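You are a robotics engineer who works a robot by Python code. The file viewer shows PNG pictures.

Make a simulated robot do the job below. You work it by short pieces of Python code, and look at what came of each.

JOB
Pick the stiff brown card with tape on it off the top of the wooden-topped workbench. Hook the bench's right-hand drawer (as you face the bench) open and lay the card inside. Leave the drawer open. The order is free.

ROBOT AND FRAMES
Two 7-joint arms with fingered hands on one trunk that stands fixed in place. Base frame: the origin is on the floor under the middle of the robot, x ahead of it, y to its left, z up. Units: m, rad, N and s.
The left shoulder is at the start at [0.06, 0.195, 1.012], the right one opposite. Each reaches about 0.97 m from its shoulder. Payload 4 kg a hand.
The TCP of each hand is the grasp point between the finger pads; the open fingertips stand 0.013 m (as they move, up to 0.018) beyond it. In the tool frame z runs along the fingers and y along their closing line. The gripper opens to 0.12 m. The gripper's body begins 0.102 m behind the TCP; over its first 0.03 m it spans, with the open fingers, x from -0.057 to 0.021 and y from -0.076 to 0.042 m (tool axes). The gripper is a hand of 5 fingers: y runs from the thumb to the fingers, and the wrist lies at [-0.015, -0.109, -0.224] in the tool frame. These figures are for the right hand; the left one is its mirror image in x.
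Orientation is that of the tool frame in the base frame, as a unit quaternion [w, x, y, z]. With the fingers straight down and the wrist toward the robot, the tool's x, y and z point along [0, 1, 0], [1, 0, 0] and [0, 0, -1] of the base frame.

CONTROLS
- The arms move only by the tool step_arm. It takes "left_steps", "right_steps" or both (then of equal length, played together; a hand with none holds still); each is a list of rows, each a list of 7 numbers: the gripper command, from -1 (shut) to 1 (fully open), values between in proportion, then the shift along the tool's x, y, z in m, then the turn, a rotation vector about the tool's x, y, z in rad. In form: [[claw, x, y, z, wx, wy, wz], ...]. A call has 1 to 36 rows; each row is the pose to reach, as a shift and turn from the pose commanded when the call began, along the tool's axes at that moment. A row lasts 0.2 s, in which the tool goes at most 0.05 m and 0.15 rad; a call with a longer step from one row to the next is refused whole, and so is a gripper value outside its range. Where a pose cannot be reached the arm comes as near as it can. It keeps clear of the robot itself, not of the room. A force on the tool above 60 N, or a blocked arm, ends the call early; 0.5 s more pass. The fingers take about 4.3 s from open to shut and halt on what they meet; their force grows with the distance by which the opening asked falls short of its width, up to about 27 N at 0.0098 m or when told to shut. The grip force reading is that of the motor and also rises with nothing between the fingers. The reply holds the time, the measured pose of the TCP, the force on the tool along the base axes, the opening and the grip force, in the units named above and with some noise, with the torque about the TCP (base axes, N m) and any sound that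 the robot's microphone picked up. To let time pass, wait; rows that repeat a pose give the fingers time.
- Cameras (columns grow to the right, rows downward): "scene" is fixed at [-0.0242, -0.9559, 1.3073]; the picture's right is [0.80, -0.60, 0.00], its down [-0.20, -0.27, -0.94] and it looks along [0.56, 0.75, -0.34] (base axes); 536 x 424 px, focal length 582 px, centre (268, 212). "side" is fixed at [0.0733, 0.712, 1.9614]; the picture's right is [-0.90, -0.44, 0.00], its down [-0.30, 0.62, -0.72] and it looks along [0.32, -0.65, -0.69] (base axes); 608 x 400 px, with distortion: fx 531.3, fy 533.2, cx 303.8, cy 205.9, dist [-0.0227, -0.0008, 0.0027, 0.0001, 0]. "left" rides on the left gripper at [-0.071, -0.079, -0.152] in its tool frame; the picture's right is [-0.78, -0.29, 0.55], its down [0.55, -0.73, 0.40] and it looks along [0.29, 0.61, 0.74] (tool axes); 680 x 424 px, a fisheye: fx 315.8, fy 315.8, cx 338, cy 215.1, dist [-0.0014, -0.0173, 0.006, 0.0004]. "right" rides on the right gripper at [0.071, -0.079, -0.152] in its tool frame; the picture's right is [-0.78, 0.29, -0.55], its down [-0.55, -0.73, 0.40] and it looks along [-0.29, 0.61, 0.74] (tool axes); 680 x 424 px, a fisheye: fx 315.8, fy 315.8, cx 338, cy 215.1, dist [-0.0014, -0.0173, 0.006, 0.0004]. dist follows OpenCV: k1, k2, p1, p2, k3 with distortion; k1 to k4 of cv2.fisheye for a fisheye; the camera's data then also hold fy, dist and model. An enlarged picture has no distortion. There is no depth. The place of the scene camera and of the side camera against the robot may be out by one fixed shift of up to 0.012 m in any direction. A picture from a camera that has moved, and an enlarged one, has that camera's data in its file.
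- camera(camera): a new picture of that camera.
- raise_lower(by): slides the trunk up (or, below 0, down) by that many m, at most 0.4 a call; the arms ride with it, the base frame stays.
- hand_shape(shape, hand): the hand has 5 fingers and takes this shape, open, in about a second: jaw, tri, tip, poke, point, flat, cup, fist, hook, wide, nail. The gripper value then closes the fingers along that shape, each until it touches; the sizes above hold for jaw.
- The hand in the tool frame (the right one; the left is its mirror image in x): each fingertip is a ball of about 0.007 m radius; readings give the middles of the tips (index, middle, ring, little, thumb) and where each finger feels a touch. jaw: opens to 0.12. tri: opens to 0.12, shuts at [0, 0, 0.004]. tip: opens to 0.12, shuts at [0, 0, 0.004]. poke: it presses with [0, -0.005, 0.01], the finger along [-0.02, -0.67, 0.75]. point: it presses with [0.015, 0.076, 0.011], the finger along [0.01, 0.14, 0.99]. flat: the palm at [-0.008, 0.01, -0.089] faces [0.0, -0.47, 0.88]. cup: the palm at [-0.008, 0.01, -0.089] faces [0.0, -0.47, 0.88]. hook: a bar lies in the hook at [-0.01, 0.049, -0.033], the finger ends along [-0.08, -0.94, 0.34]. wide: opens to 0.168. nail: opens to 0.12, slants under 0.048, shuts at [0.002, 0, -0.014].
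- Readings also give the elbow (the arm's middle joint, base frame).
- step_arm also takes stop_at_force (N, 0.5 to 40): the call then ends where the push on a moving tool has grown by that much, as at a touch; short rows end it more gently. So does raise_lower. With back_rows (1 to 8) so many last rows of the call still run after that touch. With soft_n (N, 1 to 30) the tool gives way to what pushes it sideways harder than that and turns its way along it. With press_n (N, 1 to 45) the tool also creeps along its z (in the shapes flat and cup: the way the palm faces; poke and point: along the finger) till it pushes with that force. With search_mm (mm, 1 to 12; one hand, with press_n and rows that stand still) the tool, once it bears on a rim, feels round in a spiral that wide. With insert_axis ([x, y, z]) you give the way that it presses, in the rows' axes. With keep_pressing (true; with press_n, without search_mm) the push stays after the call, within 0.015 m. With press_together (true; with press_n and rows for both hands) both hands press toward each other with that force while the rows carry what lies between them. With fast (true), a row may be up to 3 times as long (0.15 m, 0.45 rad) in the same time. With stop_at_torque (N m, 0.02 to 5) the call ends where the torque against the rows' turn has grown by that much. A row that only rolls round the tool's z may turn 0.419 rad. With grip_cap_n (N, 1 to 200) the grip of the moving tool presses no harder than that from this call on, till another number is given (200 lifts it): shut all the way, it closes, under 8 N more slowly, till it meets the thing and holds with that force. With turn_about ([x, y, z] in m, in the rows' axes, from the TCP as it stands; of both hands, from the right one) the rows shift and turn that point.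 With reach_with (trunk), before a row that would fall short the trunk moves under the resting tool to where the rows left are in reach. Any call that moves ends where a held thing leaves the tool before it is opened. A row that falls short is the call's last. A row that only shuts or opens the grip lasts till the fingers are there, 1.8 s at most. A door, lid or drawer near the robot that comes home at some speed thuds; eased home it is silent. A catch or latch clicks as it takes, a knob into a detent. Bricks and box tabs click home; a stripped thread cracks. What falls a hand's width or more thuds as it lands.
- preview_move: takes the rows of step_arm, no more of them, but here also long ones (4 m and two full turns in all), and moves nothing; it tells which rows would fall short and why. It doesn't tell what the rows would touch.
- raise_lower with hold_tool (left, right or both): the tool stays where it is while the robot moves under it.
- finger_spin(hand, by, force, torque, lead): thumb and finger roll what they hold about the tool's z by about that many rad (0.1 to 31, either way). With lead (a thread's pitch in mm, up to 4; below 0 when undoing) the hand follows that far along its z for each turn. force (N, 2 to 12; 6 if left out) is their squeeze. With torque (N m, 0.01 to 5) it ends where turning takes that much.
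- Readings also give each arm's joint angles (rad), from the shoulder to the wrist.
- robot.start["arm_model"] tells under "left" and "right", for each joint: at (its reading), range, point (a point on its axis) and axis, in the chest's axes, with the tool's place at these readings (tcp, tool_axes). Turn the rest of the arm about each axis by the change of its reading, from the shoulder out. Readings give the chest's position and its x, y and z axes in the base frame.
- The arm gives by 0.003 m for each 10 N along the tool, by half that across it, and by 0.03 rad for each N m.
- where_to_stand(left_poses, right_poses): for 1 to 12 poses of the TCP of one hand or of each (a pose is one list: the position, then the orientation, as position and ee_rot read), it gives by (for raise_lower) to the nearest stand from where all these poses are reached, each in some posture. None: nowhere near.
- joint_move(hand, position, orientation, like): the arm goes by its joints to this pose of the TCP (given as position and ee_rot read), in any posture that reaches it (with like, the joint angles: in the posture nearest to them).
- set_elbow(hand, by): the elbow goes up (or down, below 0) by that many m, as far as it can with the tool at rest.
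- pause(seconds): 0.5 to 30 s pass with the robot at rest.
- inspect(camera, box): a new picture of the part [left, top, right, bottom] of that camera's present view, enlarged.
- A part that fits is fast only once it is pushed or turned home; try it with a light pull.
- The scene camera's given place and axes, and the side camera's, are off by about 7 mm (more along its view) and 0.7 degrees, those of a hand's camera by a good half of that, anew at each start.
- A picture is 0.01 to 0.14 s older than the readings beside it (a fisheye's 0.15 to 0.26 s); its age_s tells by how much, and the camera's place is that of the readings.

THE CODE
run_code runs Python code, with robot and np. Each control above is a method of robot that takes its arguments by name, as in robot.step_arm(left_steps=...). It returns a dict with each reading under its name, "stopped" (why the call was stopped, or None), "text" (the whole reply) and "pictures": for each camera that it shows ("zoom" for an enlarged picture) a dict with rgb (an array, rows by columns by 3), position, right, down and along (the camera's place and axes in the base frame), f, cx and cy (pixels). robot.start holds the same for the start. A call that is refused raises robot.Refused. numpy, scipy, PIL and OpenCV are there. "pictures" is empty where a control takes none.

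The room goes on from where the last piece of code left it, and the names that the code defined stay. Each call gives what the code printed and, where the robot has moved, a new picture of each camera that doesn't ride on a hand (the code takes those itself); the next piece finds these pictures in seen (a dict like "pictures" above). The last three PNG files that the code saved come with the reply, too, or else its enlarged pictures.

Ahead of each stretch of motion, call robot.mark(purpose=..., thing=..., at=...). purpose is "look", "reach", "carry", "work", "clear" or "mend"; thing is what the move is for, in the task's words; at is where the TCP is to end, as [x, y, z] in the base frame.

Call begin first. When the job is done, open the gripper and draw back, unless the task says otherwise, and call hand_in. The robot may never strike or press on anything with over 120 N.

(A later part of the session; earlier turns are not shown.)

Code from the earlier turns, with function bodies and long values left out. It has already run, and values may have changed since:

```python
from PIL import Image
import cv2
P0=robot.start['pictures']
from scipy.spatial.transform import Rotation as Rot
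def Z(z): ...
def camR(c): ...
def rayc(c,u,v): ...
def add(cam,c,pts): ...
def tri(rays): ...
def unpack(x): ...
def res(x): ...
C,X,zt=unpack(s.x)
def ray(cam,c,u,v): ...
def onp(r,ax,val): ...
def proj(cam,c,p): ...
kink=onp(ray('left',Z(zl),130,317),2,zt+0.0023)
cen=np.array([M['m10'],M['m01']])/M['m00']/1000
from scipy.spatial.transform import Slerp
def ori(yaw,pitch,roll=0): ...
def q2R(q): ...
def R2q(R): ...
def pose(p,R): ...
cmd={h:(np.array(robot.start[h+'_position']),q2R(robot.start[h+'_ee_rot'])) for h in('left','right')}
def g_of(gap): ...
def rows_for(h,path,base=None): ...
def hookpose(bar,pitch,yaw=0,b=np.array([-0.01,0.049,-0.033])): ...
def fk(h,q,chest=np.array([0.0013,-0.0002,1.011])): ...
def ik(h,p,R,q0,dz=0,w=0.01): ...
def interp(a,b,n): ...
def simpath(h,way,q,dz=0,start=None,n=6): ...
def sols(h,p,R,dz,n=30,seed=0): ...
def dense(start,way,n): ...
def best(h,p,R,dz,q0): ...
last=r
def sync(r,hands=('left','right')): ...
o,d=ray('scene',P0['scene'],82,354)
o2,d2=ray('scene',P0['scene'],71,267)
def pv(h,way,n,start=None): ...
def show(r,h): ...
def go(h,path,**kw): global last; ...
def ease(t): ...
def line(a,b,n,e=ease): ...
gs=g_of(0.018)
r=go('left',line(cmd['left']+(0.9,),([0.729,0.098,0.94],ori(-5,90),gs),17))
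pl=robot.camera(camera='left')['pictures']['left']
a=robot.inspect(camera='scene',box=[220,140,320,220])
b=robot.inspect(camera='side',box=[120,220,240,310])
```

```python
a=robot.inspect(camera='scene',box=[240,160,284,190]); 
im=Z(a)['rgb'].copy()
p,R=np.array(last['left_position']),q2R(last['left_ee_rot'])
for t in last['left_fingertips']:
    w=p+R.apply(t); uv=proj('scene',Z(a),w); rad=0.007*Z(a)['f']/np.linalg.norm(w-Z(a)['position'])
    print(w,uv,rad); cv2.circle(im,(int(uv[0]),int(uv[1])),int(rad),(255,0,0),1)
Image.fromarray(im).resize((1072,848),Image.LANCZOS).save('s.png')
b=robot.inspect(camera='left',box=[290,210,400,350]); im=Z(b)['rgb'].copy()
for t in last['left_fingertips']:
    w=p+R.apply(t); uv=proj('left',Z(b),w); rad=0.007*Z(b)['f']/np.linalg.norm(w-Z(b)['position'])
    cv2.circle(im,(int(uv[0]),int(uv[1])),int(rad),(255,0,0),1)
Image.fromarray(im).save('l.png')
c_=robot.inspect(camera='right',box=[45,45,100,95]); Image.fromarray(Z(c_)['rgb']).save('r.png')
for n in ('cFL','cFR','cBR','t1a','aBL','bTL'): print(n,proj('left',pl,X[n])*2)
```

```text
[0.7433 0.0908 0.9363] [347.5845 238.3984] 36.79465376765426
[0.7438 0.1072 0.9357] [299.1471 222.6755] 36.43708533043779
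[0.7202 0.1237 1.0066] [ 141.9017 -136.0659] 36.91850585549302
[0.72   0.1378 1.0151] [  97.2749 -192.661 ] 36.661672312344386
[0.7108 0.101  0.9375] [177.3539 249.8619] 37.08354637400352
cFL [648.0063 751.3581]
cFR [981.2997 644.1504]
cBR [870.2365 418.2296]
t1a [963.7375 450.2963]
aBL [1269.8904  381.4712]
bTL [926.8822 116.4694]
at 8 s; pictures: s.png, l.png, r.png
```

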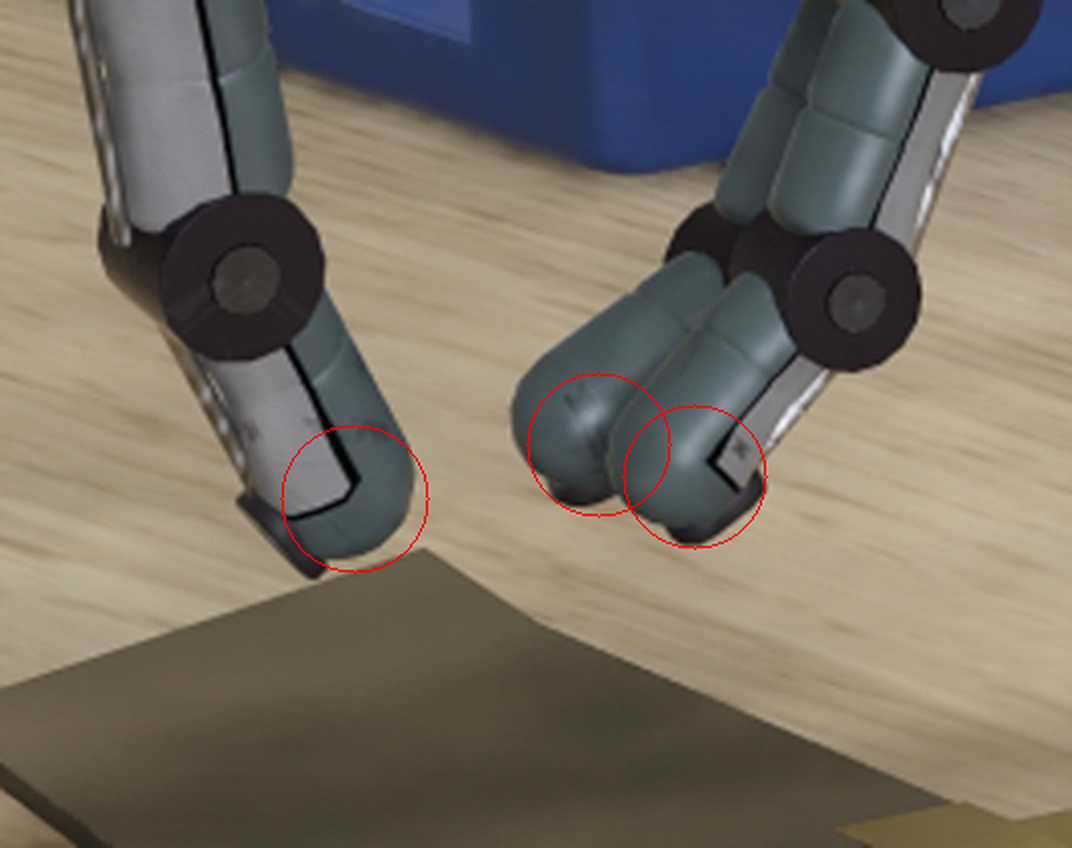

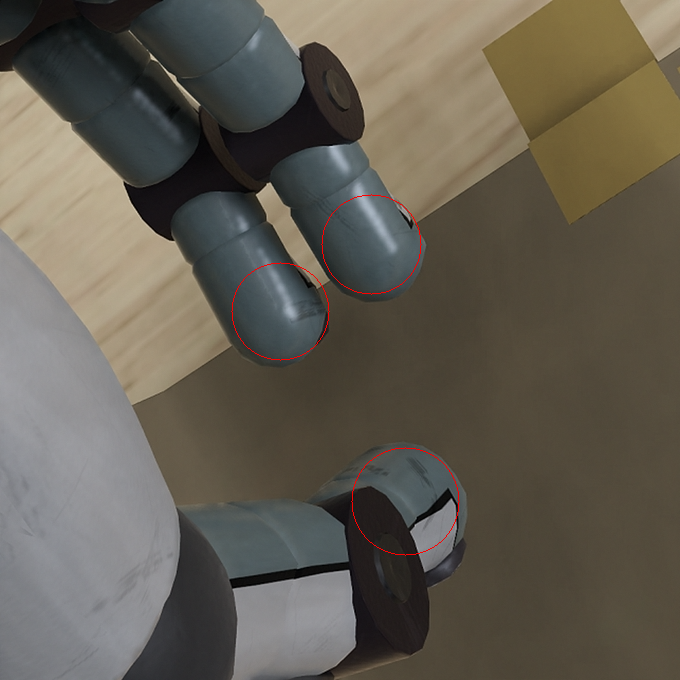

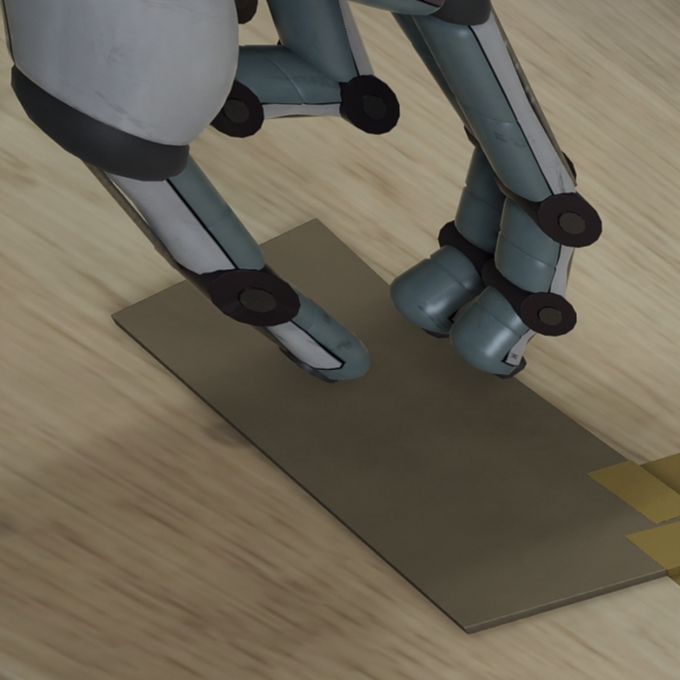

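```python
th=np.array([0.0,-0.0168,0.0038])
Rs=ori(-8,104)
pt=np.array([0.729,0.098,0.9047+0.007-0.003])-Rs.apply(th)
print(pt)
robot.mark(purpose='reach',thing='stiff brown card with tape on it',at=[float(a) for a in pt])
path=line(cmd['left']+(gs,),(pt+[0,0,0.008],Rs,gs),5,e=lambda t:t)+[(pt+[0,0,0.004],Rs,gs),(pt,Rs,gs)]
r=go('left',path,stop_at_force=3)
p,R=np.array(r['left_position']),q2R(r['left_ee_rot'])
print([p+R.apply(t) for t in r['left_fingertips']])
a=robot.inspect(camera='scene',box=[225,160,305,215]); Image.fromarray(Z(a)['rgb']).save('s.png')
```

```text
[0.7461 0.0956 0.9083]
stopped: stopped in row 7 (left hand): the force on the tool changed by as much as was asked; the commanded pose now lies on the row's line, as far along as the tool got
time_s: 10.5
left_position: [0.745, 0.0956, 0.9177]
left_ee_rot: [-0.088, 0.75, 0.65, -0.079]
left_wrist_force: [-0.2, 0.4, 1.3]
left_ft_torque: [0.01, -0.05, 0.01]
left_finger_gap: 0.0175
left_finger_force: 0.0
left_shape: tri
left_fingertips: [[-0.0088, 0.0154, 0.0049], [0.0091, 0.0156, 0.0056], [0.0234, -0.0096, -0.0653], [0.0375, -0.0111, -0.0738], [0.0, -0.0168, 0.0038]]
left_touch: [[-0.0046, 0.014, 0.0116], -, -, -, -]
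left_joint angles: [-0.035, 0.995, 0.25, 1.335, -0.955, 0.654, 0.651]
left_elbow: [0.373, 0.2319, 1.3123]
left joints allow a turn about the tool's z of: [1.047, -1.396]
trunk travel left (down, up): [-0.574, 0.016]
chest position: [0.0026, -0.0012, 1.152]
stopped in row 7 (left hand): the force on the tool changed by as much as was asked; the commanded pose now lies on the row's line, as far along as the tool got
[array([0.7574, 0.0849, 0.9094]), array([0.76  , 0.1026, 0.9086]), array([0.7543, 0.1182, 0.9833]), array([0.7568, 0.1321, 0.9919]), array([0.728, 0.098, 0.918])]
at 11 s; pictures: scene, side, s.png
```

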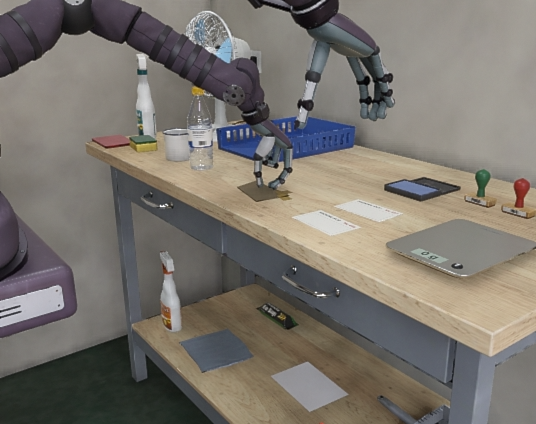

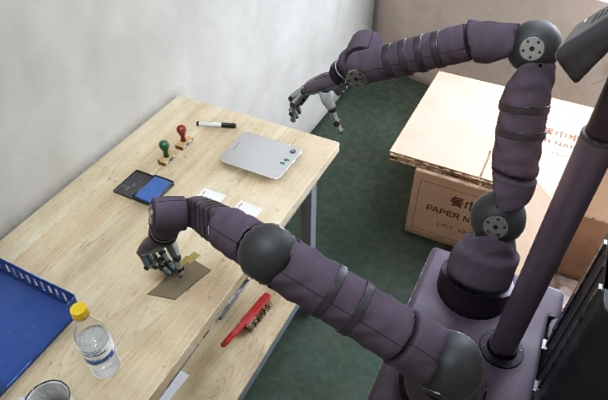

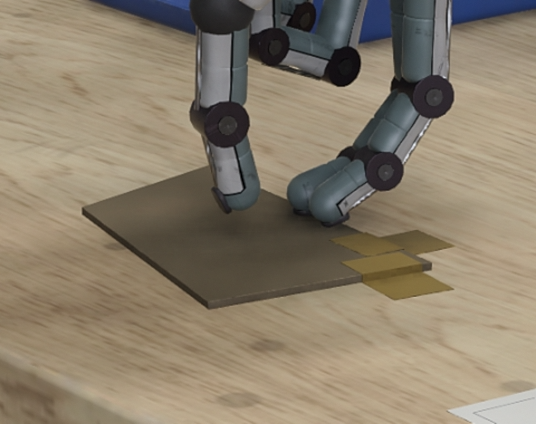

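```python
p0,R0=cmd['left']
fm=np.array([0.001,0.016,0.0053])
R1=ori(-4.5,102)
f0=p0+R0.apply(fm); print(f0)
def at_f(f,R): return np.array(f)-R.apply(fm)
robot.mark(purpose='work',thing='stiff brown card with tape on it',at=[0.637,0.099,0.915])
path=[(at_f(f0+[0.002,0.001,0.003],ori(-7,103.5)),ori(-7,103.5),gs),(at_f([0.768,0.098,f0[2]+0.003],ori(-5,102.5)),ori(-5,102.5),gs),(at_f([0.770,0.099,f0[2]],R1),R1,gs)]
r=go('left',path)
p1=cmd['left'][0]
path=[(p1,R1,gs)]+[(p1+[-d,0,0],R1,gs) for d in (0.002,0.005,0.009,0.014,0.02,0.026,0.032)]
r=go('left',path,press_n=2,keep_pressing=True)
p,R=np.array(r['left_position']),q2R(r['left_ee_rot'])
print([p+R.apply(t) for t in r['left_fingertips']])
a=robot.inspect(camera='scene',box=[215,160,305,220]); Image.fromarray(Z(a)['rgb']).save('s.png')
pl=robot.camera(camera='left')['pictures']['left']
Image.fromarray(pl['rgb']).resize((1360,848),Image.LANCZOS).save('l.png')
```

```text
[0.7593 0.0945 0.9088]
stopped: None
time_s: 11.5
left_position: [0.7539, 0.1005, 0.9181]
left_ee_rot: [-0.082, 0.73, 0.674, -0.073]
left_wrist_force: [0.4, 0.1, 0.7]
left_ft_torque: [0.0, -0.03, -0.03]
left_finger_gap: 0.0177
left_finger_force: 0.0
left_shape: tri
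left_fingertips: [[-0.0092, 0.016, 0.0054], [0.0091, 0.0156, 0.0056], [0.0234, -0.0096, -0.0653], [0.0375, -0.0111, -0.0738], [0.0, -0.0168, 0.0038]]
left_touch: [-, [0.0128, 0.013, 0.012], -, -, -]
left_joint angles: [-0.054, 1.007, 0.213, 1.311, -0.965, 0.649, 0.717]
left_elbow: [0.3782, 0.2255, 1.3066]
left joints allow a turn about the tool's z of: [1.047, -1.222]
trunk travel left (down, up): [-0.574, 0.016]
chest position: [0.0024, -0.0009, 1.1526]
stopped: None
time_s: 13.8
left_position: [0.7224, 0.101, 0.922]
left_ee_rot: [-0.081, 0.729, 0.676, -0.072]
left_wrist_force: [1.1, 0.2, -0.5]
left_still pressing with: 2
left_ft_torque: [0.02, -0.01, -0.03]
left_finger_gap: 0.0173
left_finger_force: 0.1
left_shape: tri
left_fingertips: [[-0.008, 0.0088, 0.0019], [0.0098, 0.0174, 0.006], [0.0234, -0.0096, -0.0653], [0.0375, -0.0111, -0.0738], [0.0, -0.0168, 0.0038]]
left_joint angles: [-0.094, 0.909, 0.14, 1.494, -0.993, 0.562, 0.82]
left_elbow: [0.3564, 0.2255, 1.3389]
left joints allow a turn about the tool's z of: [1.396, -1.571]
trunk travel left (down, up): [-0.574, 0.016]
chest position: [0.0023, -0.0001, 1.1524]
[array([0.73  , 0.0924, 0.9182]), array([0.7388, 0.1096, 0.9124]), array([0.7288, 0.1237, 0.9879]), array([0.7303, 0.1377, 0.9966]), array([0.7052, 0.1023, 0.9219])]
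at 14 s; pictures: scene, side, s.png, l.png
```

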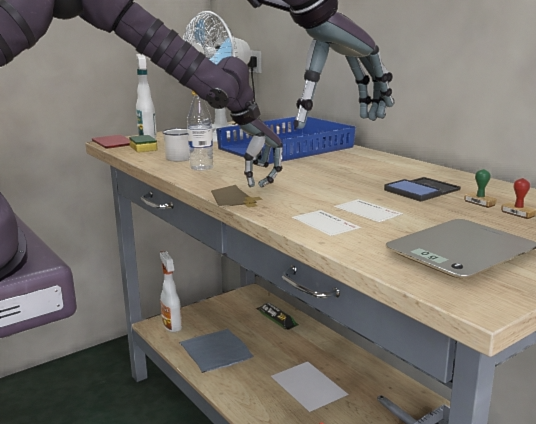

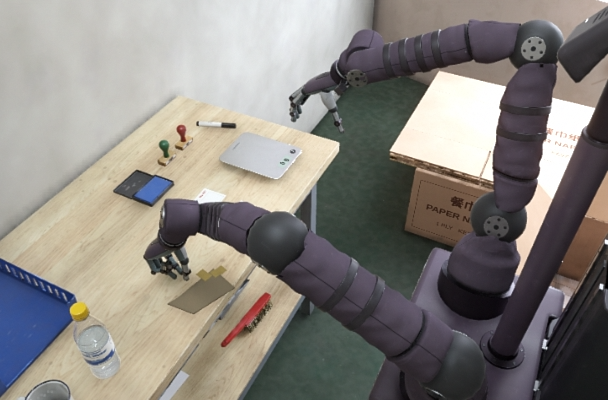

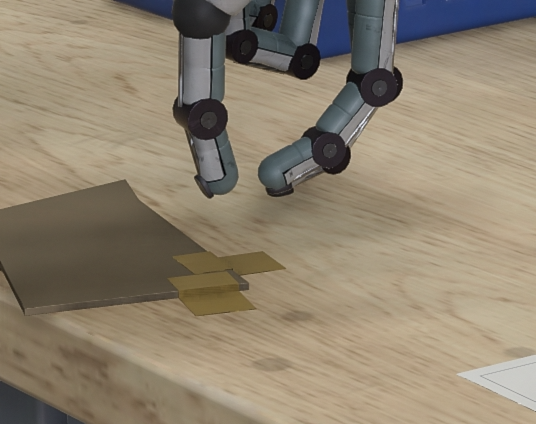

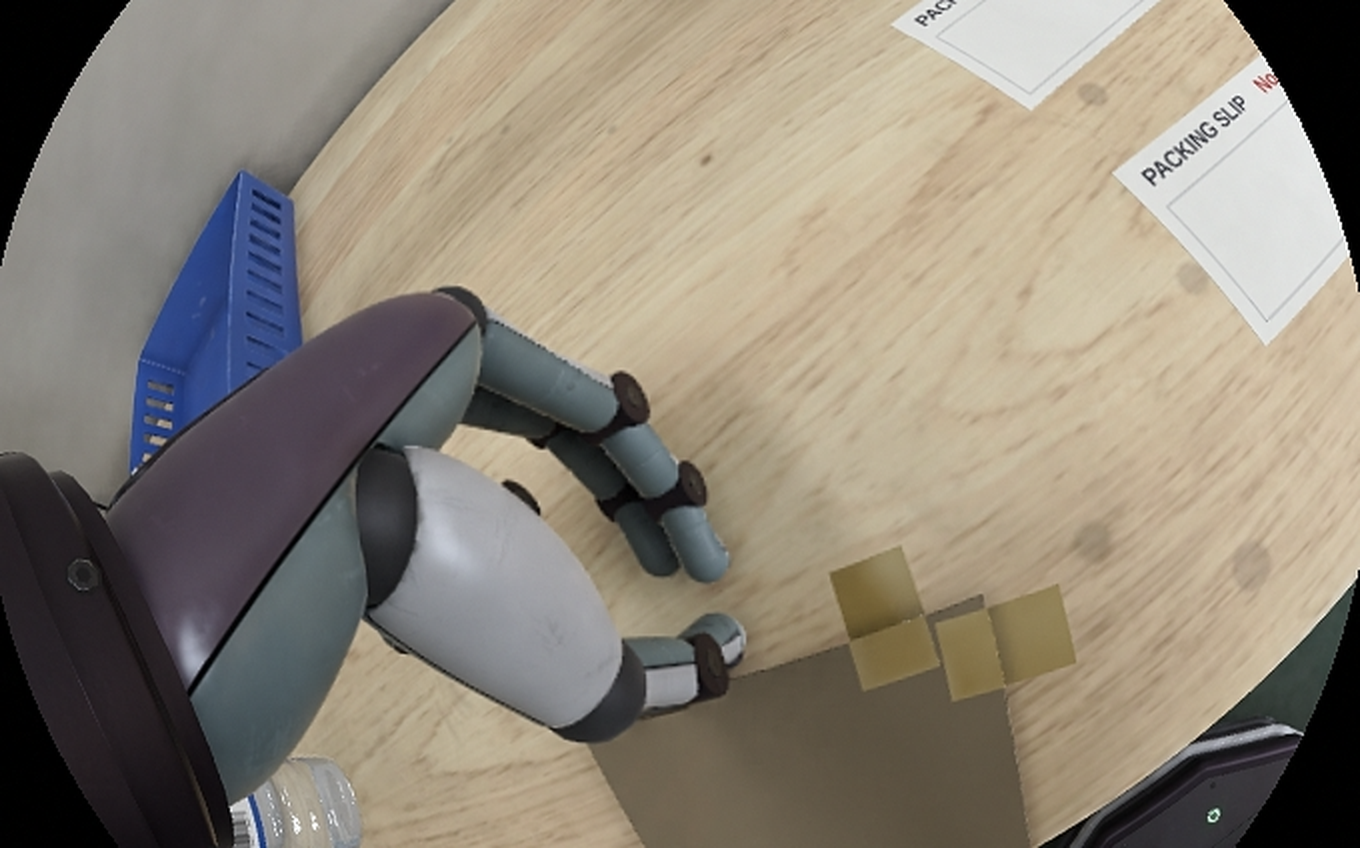

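```python
za=robot.inspect(camera='scene',box=[195,165,285,225])
zb=robot.inspect(camera='side',box=[150,250,250,325])
zc=robot.inspect(camera='left',box=[380,255,600,424])
print(za['text'])
```

```text
5.96 times; it has an f, cx and cy of its own
at 14 s; pictures: 064_zoom.png, 065_zoom.png, 066_zoom.png
```

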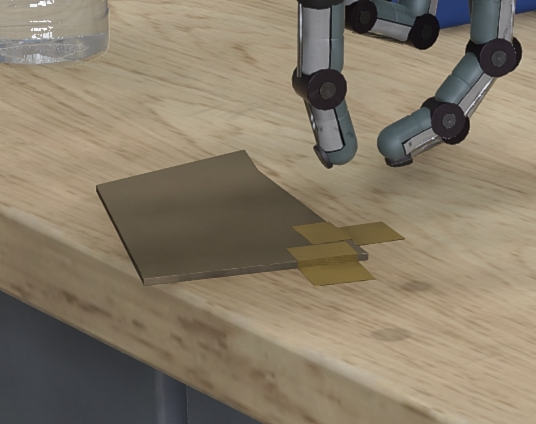

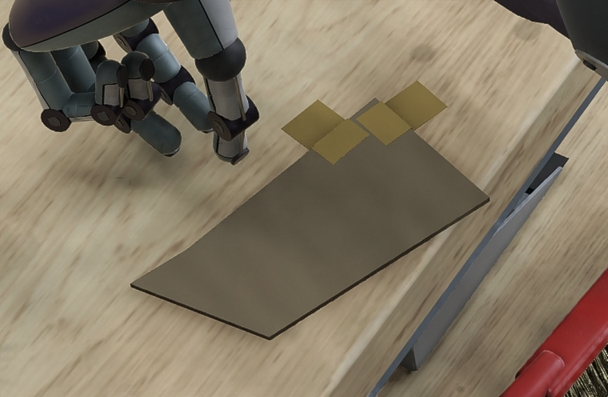

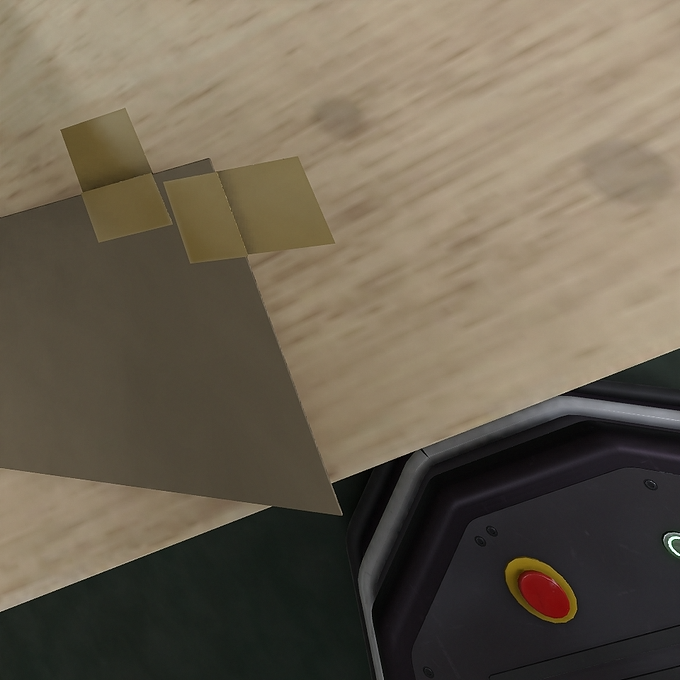

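```python
card0={n:X[n][:2].copy() for n in('cBL','cBR','cFR','cFL','t1a','t1b','t2a','t2b')}; card0['kink']=kink[:2]
def fit_card(pts):
    A=np.array([card0[n]-cen for n in pts]); B=np.array([pts[n][:2] for n in pts])
    a=A-A.mean(0); b=B-B.mean(0); ang=np.arctan2((a[:,0]*b[:,1]-a[:,1]*b[:,0]).sum(),(a*b).sum())
    Rm=np.array([[np.cos(ang),-np.sin(ang)],[np.sin(ang),np.cos(ang)]]); c=B.mean(0)-Rm@A.mean(0)
    return c,np.degrees(ang),np.abs(A@Rm.T+c-B).max()
os_=dict(cFL=(96,186),cBL=(244,150),cFR=(144,278),cBR=(367,254))
od_=dict(cFL=(270,336),cBL=(130,284),cFR=(489,198),cBR=(375,97))
ol_=dict(cFR=(342,515),cBR=(210,158))
pts={n:tri([ray('scene',Z(za),*os_[n]),ray('side',Z(zb),*od_[n])]) for n in os_}
print(pts, fit_card(pts))
for zc_ in (0.9047,0.9025):
    print(zc_,{n:onp(ray('left',Z(zc),*ol_[n]),2,zc_) for n in ol_})
    print([onp(ray('left',Z(zc),*uv),2,zc_-0.004) for uv in ((2,611),(270,507),(334,482),(678,349))])
print(Z(zc)['position'])
```

```text
{'cFL': array([0.6359, 0.1725, 0.9046]), 'cBL': array([0.709 , 0.1775, 0.9045]), 'cFR': array([0.5897, 0.0635, 0.9049]), 'cBR': array([0.6703, 0.0367, 0.9047])} (array([0.6506, 0.1096]), np.float64(-9.713064748027925), np.float64(0.0001312195469806987))
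0.9047 {'cFR': array([0.5949, 0.0655, 0.9047]), 'cBR': array([0.6751, 0.0376, 0.9047])}
[array([0.5991, 0.1695, 0.9007]), array([0.599 , 0.0807, 0.9007]), array([0.599 , 0.0631, 0.9007]), array([ 0.5989, -0.0137,  0.9007])]
0.9025 {'cFR': array([0.5939, 0.0659, 0.9025]), 'cBR': array([0.6751, 0.0377, 0.9025])}
[array([0.5982, 0.1711, 0.8985]), array([0.5981, 0.0812, 0.8985]), array([0.5981, 0.0635, 0.8985]), array([ 0.598 , -0.0142,  0.8985])]
[0.6723 0.0346 1.0876]
at 14 s; pictures: none, as the robot has not moved
```

```python
print('thumb seen',tri([ray('scene',Z(za),338,147),ray('side',Z(zb),230,146)]))
print('pl cam',pl['position'],pl['along'],'zc cam',Z(zc)['position'],Z(zc)['along'])
print('from pl: cBR',onp(ray('left',pl,982/2,595/2),2,0.9035),'aBL',onp(ray('left',pl,1266/2,345/2),2,0.901),X['aBL'],'bTL',onp(ray('left',pl,891/2,24/2),2,0.901),X['bTL'])
rr=robot.camera(camera='left'); print(rr['text']); pl2=rr['pictures']['left']; print(pl2['position'],pl2['along'])
Image.fromarray(pl2['rgb']).resize((1360,848),Image.LANCZOS).save('l.png')
```

```text
thumb seen [0.7039 0.1033 0.9238]
pl cam [0.6723 0.0346 1.0876] [ 0.4599  0.2567 -0.8501] zc cam [0.6723 0.0346 1.0876] [ 0.4599  0.2567 -0.8501]
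from pl: cBR [0.675  0.0378 0.9035] aBL [ 0.6732 -0.0818  0.901 ] [ 0.6729 -0.0829  0.9024] bTL [ 0.862  -0.0817  0.901 ] [ 0.8623 -0.0836  0.9024]
taken
[0.6723 0.0346 1.0876] [ 0.4599  0.2567 -0.8501]
at 14 s; pictures: l.png
```

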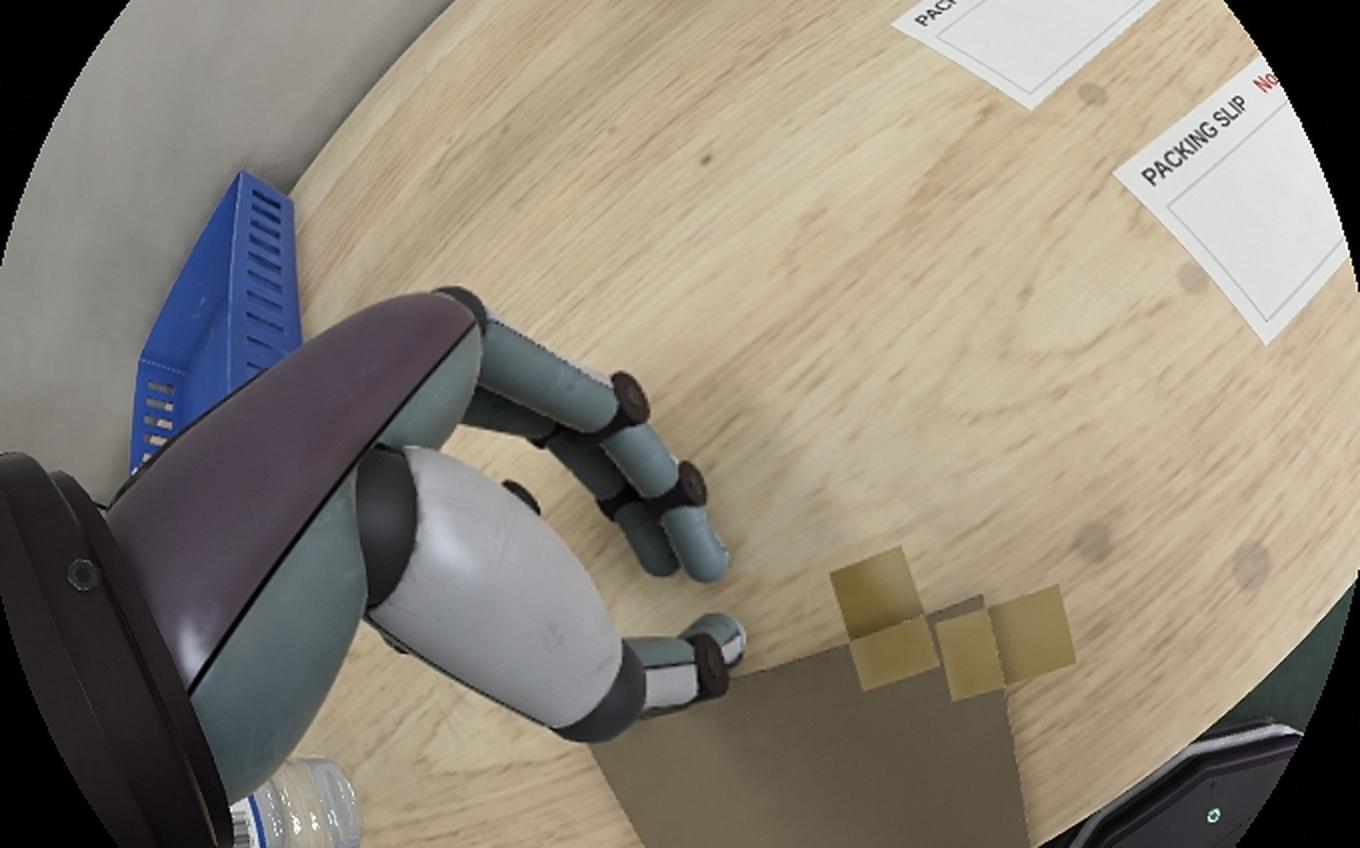

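```python
p0,R0=cmd['left']
g2=g_of(0.06)
R2=ori(-12,84); th2=np.array([0,-0.0375,0.006])
p2=np.array([0.653,0.109,0.921])-R2.apply(th2); print(p2)
robot.mark(purpose='reach',thing='stiff brown card with tape on it',at=[float(p2[0]),float(p2[1]),float(p2[2]-0.011)])
path=line((p0,R0,gs),(p2,R2,g2),8)
lift=[0.004,0.006,0.006,0.005,0.004,0.002,0.001,0]
path=[(p+[0,0,l],R,g) for (p,R,g),l in zip(path,lift)]
r=go('left',path)
p,R=np.array(r['left_position']),q2R(r['left_ee_rot'])
print([p+R.apply(t) for t in r['left_fingertips']])
za=robot.inspect(camera='scene',box=[195,165,285,225])
zb=robot.inspect(camera='side',box=[150,250,250,325])
zc=robot.inspect(camera='left',box=[300,220,560,424])
```

```text
[0.6889 0.1014 0.9309]
stopped: None
time_s: 16.0
left_position: [0.6902, 0.1012, 0.9312]
left_ee_rot: [0.042, 0.777, 0.627, 0.031]
left_wrist_force: [0.1, 0.5, -0.1]
left_ft_torque: [0.03, 0.01, -0.02]
left_finger_gap: 0.059
left_finger_force: 0.1
left_shape: tri
left_fingertips: [[-0.008, 0.037, 0.0054], [0.0101, 0.0368, 0.0047], [0.0234, -0.0096, -0.0653], [0.0375, -0.0111, -0.0738], [0.0003, -0.0383, 0.0038]]
left_joint angles: [-0.775, 0.972, -0.805, 1.918, -0.719, -0.339, 0.894]
left_elbow: [0.2973, 0.0689, 1.3853]
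left joints allow a turn about the tool's z of: [2.618, -2.793]
trunk travel left (down, up): [-0.574, 0.016]
chest position: [0.0026, -0.0004, 1.1521]
[array([0.725 , 0.0855, 0.9297]), array([0.7286, 0.1032, 0.9303]), array([0.6792, 0.1278, 0.995 ]), array([0.6799, 0.1421, 1.0033]), array([0.6534, 0.1094, 0.9234])]
at 16 s; pictures: scene, side, 069_zoom.png, 070_zoom.png, 071_zoom.png
```

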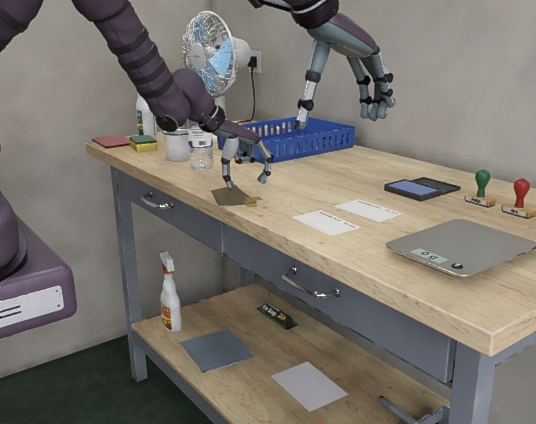

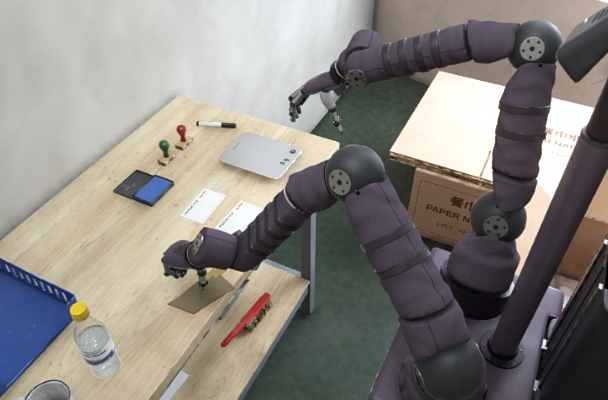

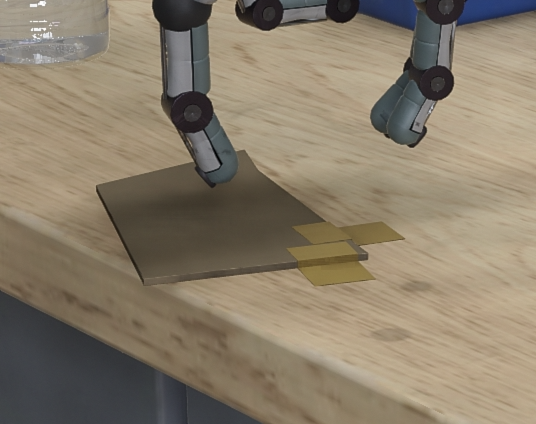

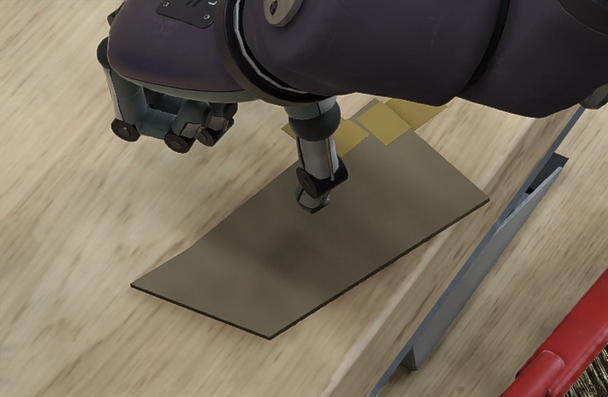

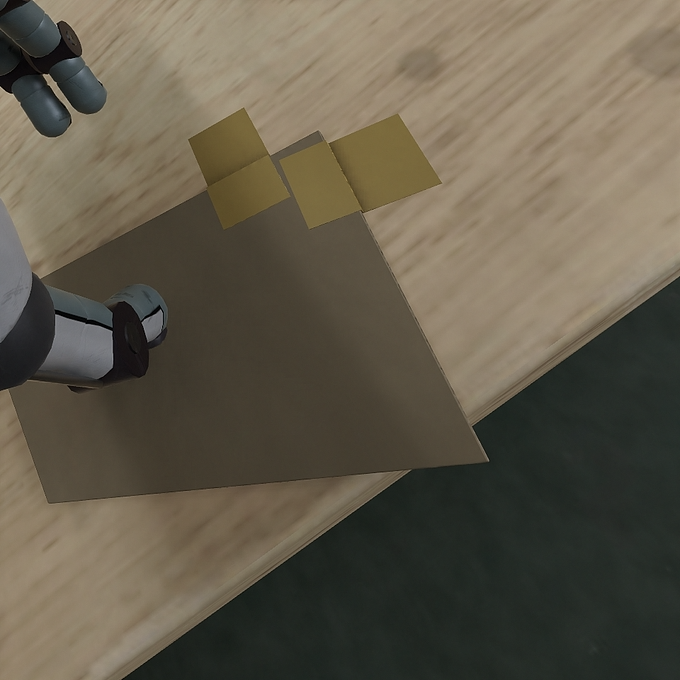

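```python
ol_=dict(cFR=(488,461),cBR=(318,131),cFL=(49,502))
for zc_ in (0.9047,0.9025,0.901):
    print(zc_,fit_card({n:onp(ray('left',Z(zc),*ol_[n]),2,zc_) for n in ol_}))
print('edge bottom',[onp(ray('left',Z(zc),*uv),2,0.867) for uv in ((124,678),(412,470),(474,427),(678,278))])
p2=cmd['left'][0]
robot.mark(purpose='work',thing='stiff brown card with tape on it',at=[float(p2[0]-0.036),float(p2[1]),0.917])
r=go('left',[(p2+[0,0,-d],R2,g2) for d in (0.005,0.009,0.011,0.0125,0.014,0.0155,0.017)],stop_at_force=2.5)
p,R=np.array(r['left_position']),q2R(r['left_ee_rot'])
print([p+R.apply(t) for t in r['left_fingertips']])
```

```text
0.9047 (array([0.6509, 0.1096]), np.float64(-9.666721332483506), np.float64(0.0005848397840840236))
0.9025 (array([0.6515, 0.1101]), np.float64(-9.66672133248349), np.float64(0.0004608006296064615))
0.901 (array([0.6519, 0.1105]), np.float64(-9.666721332483537), np.float64(0.0011737372753045372))
edge bottom [array([0.598 , 0.1915, 0.867 ]), array([0.598 , 0.0836, 0.867 ]), array([0.5978, 0.0631, 0.867 ]), array([ 0.5981, -0.0005,  0.867 ])]
stopped: stopped in row 6 (left hand): the force on the tool changed by as much as was asked; the commanded pose now lies on the row's line, as far along as the tool got
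time_s: 17.7
left_position: [0.6904, 0.1, 0.9199]
left_ee_rot: [0.04, 0.776, 0.628, 0.031]
left_wrist_force: [0.3, -0.2, 0.0]
left_ft_torque: [-0.01, -0.01, -0.01]
left_finger_gap: 0.0603
left_finger_force: 0.0
left_shape: tri
left_fingertips: [[-0.008, 0.037, 0.0054], [0.0101, 0.0368, 0.0047], [0.0234, -0.0096, -0.0653], [0.0375, -0.0111, -0.0738], [0.0003, -0.0383, 0.0038]]
left_touch: [-, -, -, -, [-0.0037, -0.042, 0.0128]]
left_joint angles: [-0.768, 1.0, -0.801, 1.909, -0.695, -0.353, 0.881]
left_elbow: [0.299, 0.0681, 1.3739]
left joints allow a turn about the tool's z of: [5.76, -2.793]
trunk travel left (down, up): [-0.574, 0.016]
chest position: [0.0026, -0.0005, 1.1521]
stopped in row 6 (left hand): the force on the tool changed by as much as was asked; the commanded pose now lies on the row's line, as far along as the tool got
[array([0.7253, 0.0844, 0.9183]), array([0.7288, 0.1021, 0.9189]), array([0.6795, 0.1264, 0.9838]), array([0.6802, 0.1407, 0.9921]), array([0.6536, 0.1081, 0.9122])]
at 18 s; pictures: scene, side
```

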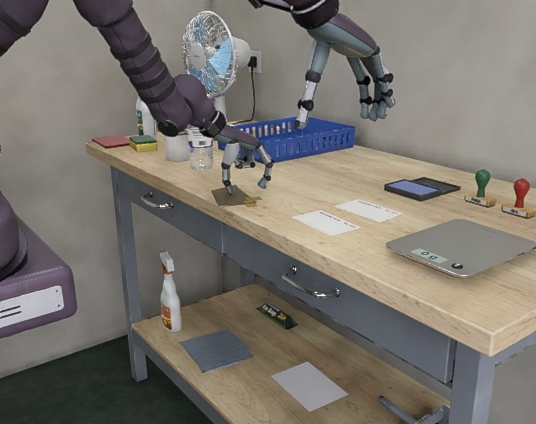

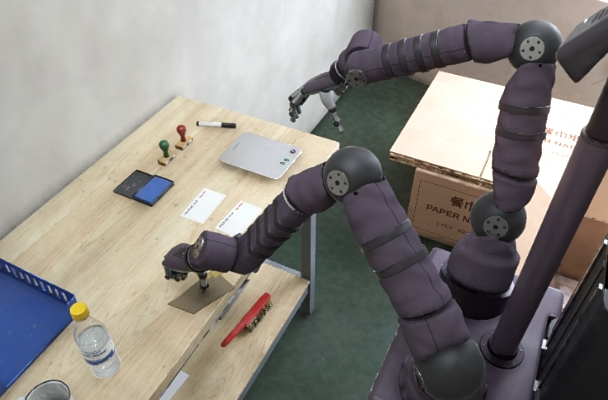

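```python
p2,R2c=cmd['left']
path=[(p2+[-d,0,0],R2c,g2) for d in (0,0.0005,0.002,0.0045,0.0075,0.0105,0.0135,0.016,0.018)]
r=go('left',path,press_n=2,keep_pressing=True)
p,R=np.array(r['left_position']),q2R(r['left_ee_rot'])
print([p+R.apply(t) for t in r['left_fingertips']])
za=robot.inspect(camera='scene',box=[195,165,285,225])
zb=robot.inspect(camera='side',box=[150,250,250,325])
zc=robot.inspect(camera='left',box=[300,220,560,424])
```

```text
stopped: None
time_s: 20.1
left_position: [0.6715, 0.0992, 0.9183]
left_ee_rot: [0.04, 0.776, 0.629, 0.03]
left_wrist_force: [0.9, 0.1, 1.5]
left_still pressing with: 2
left_ft_torque: [0.01, 0.09, 0.02]
left_finger_gap: 0.0638
left_finger_force: 0.1
left_shape: tri
left_fingertips: [[-0.008, 0.037, 0.0054], [0.0101, 0.0368, 0.0047], [0.0234, -0.0096, -0.0653], [0.0375, -0.0111, -0.0738], [0.0001, -0.0386, 0.0032]]
left_touch: [-, -, -, -, [-0.0048, -0.0421, 0.012]]
left_joint angles: [-0.812, 0.993, -0.826, 1.97, -0.646, -0.38, 0.852]
left_elbow: [0.291, 0.0579, 1.3833]
left joints allow a turn about the tool's z of: [5.76, -2.967]
trunk travel left (down, up): [-0.574, 0.016]
chest position: [0.0025, -0.0005, 1.1521]
[array([0.7064, 0.0836, 0.9166]), array([0.7099, 0.1014, 0.9173]), array([0.6607, 0.1257, 0.9822]), array([0.6613, 0.14  , 0.9905]), array([0.6343, 0.1072, 0.9113])]
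at 20 s; pictures: scene, side, 076_zoom.png, 077_zoom.png, 078_zoom.png
```

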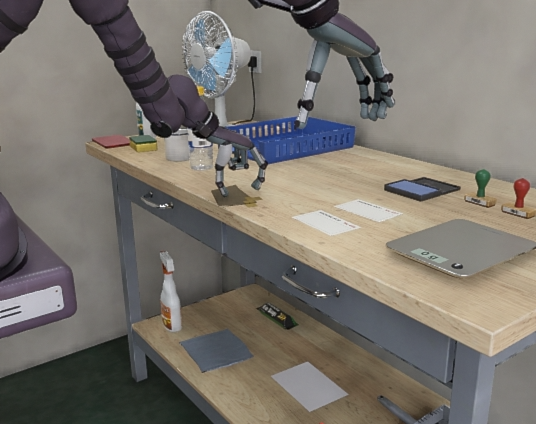

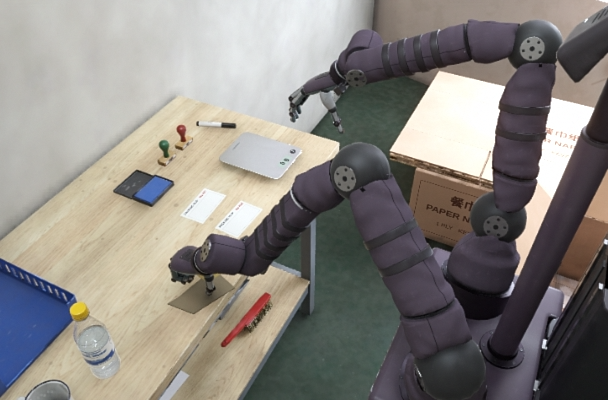

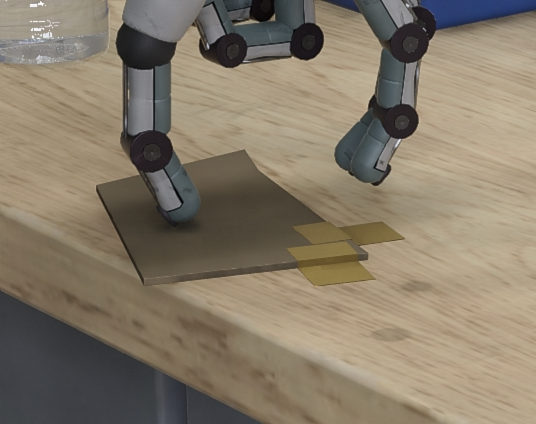

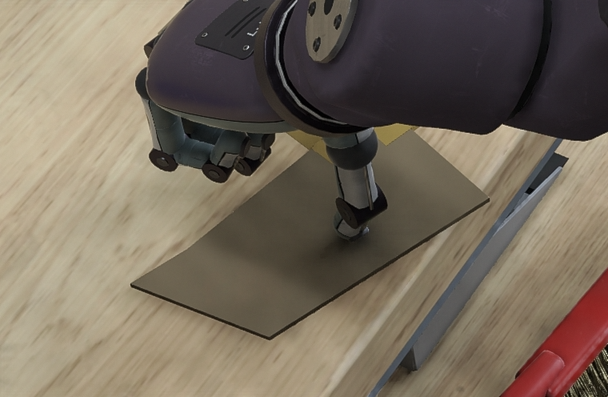

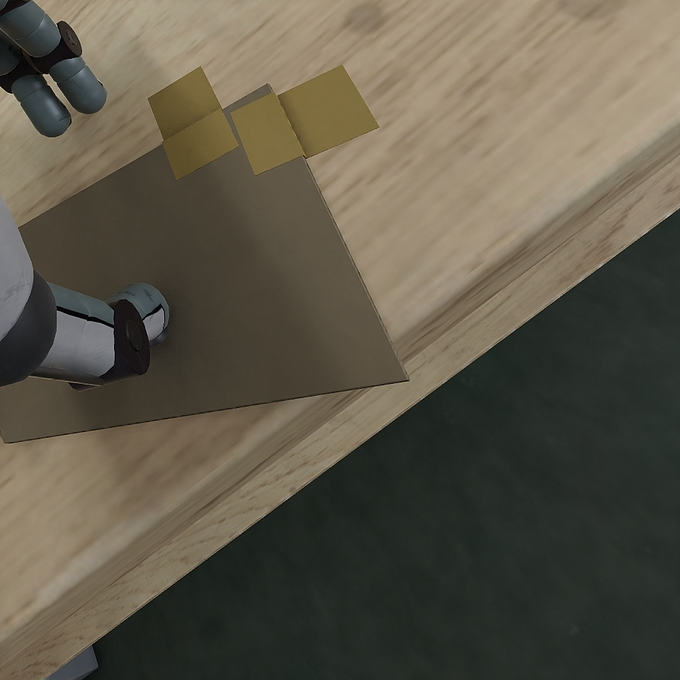

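```python
p0,R0=cmd['left']
def fmid(gap): return np.array([0.001,gap/2+0.007,0.005])
def thumb(gap): return np.array([0,-gap/2-0.008,0.0038])
f0=p0+R0.apply(fmid(0.06)); print(f0)
keys=[(f0+[-0.001,0,0.004],-12,84,0.06),
      (f0+[-0.008,0.002,0.008],-12.5,84,0.063),
      (f0+[-0.020,0.006,0.010],-13,83,0.067),
      (f0+[-0.034,0.010,0.011],-14,81,0.071),
      (f0+[-0.046,0.014,0.010],-15,77,0.075),
      (f0+[-0.054,0.016,0.007],-16,71,0.076),
      ([0.651,0.109,0.920],-17,65,0.076),
      ([0.650,0.109,0.917],-17,61,0.076),
      ([0.650,0.109,0.915],-17,60,0.076)]
pathA=[]
for f,yw,pt_,gap in keys:
    R=ori(yw,pt_); p=np.array(f)-R.apply(fmid(gap)); pathA.append((p,R,g_of(gap)))
    print(p,'thumb',p+R.apply(thumb(gap)),'curl',p+R.apply([0.03,-0.008,-0.04]))
pe,Re,ge=pathA[-1]
for yaw,pitch in ((-20,15),(-20,22),(-10,18)):
    rest=dense(pathA[-1],[(pe+[-0.036,0,0],Re,ge),([0.579,0.097,0.903],ori(yaw,pitch),0),([0.57,0.097,0.97],ori(yaw,40),0),([0.52,-0.05,0.83],ori(-30,65),0)],[2,8,4,8])
    print(robot.preview_move(left_steps=rows_for('left',pathA+rest))['text'].split('\n')[0])
```

```text
[0.7082 0.0924 0.917 ]
[0.6705 0.0992 0.9221] thumb [0.6339 0.107  0.9144] curl [0.6649 0.1311 0.9611]
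[0.6621 0.1019 0.926 ] thumb [0.6241 0.1103 0.9181] curl [0.6567 0.1338 0.9649]
[0.6482 0.1066 0.927 ] thumb [0.6085 0.1158 0.9182] curl [0.6425 0.1388 0.9658]
[0.6325 0.1118 0.9263] thumb [0.5914 0.1221 0.9157] curl [0.626  0.1444 0.9646]
[0.619  0.117  0.9219] thumb [0.577  0.1282 0.9079] curl [0.6105 0.1503 0.9591]
[0.6115 0.1197 0.9141] thumb [0.5709 0.1313 0.8955] curl [0.6    0.1542 0.9493]
[0.6097 0.1206 0.9055] thumb [0.5714 0.1323 0.8826] curl [0.5954 0.1563 0.9384]
[0.6098 0.1203 0.8996] thumb [0.573  0.1315 0.8739] curl [0.5933 0.1567 0.9307]
[0.61   0.1202 0.8968] thumb [0.5738 0.1313 0.8705] curl [0.5931 0.1567 0.9275]
every row is in reach
every row is in reach
every row is in reach
at 20 s; pictures: scene, side
```

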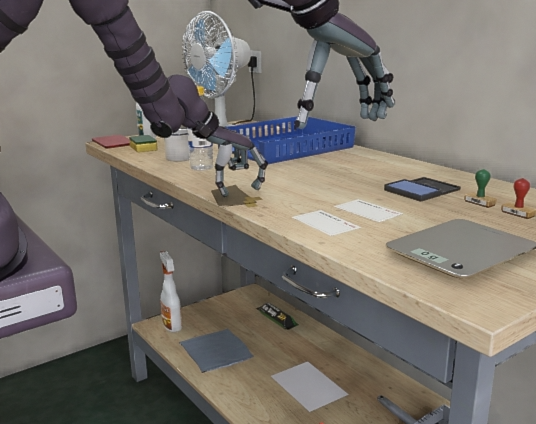

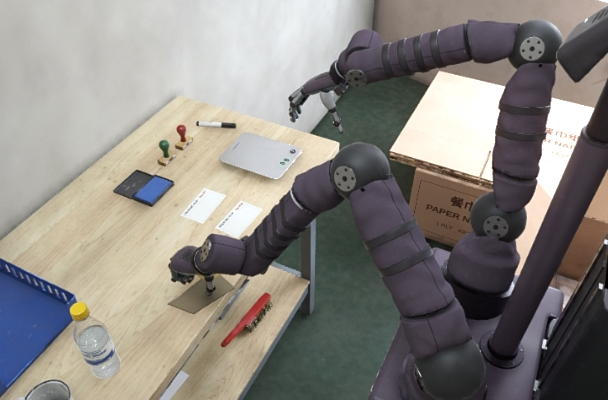

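```python
robot.mark(purpose='mend',thing='stiff brown card with tape on it',at=[0.61,0.12,0.891])
r=go('left',pathA)
p,R=np.array(r['left_position']),q2R(r['left_ee_rot'])
print([p+R.apply(t) for t in r['left_fingertips']])
za=robot.inspect(camera='scene',box=[185,150,285,230])
zb=robot.inspect(camera='side',box=[150,250,250,325])
zc=robot.inspect(camera='left',box=[280,180,540,424])
```

```text
stopped: None
time_s: 22.5
left_position: [0.6115, 0.1215, 0.8978]
left_ee_rot: [0.207, 0.778, 0.571, 0.157]
left_wrist_force: [-0.1, 0.4, 0.0]
left_ft_torque: [0.03, 0.05, -0.04]
left_finger_gap: 0.0754
left_finger_force: 0.0
left_shape: tri
left_fingertips: [[-0.0088, 0.0437, 0.0052], [0.0086, 0.0445, 0.0047], [0.0234, -0.0096, -0.0653], [0.0375, -0.0111, -0.0738], [0.0, -0.046, 0.0044]]
left_joint angles: [-0.838, 1.204, -0.841, 2.288, -0.127, -1.215, 0.473]
left_elbow: [0.3084, 0.0121, 1.3292]
left joints allow a turn about the tool's z of: [4.189, -1.222]
trunk travel left (down, up): [-0.574, 0.016]
chest position: [0.0014, -0.0014, 1.153]
[array([0.6474, 0.1009, 0.9152]), array([0.653 , 0.1174, 0.9161]), array([0.5791, 0.1557, 0.9496]), array([0.578 , 0.1707, 0.9564]), array([0.5757, 0.1329, 0.8709])]
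at 22 s; pictures: scene, side, 085_zoom.png, 086_zoom.png, 087_zoom.png
```

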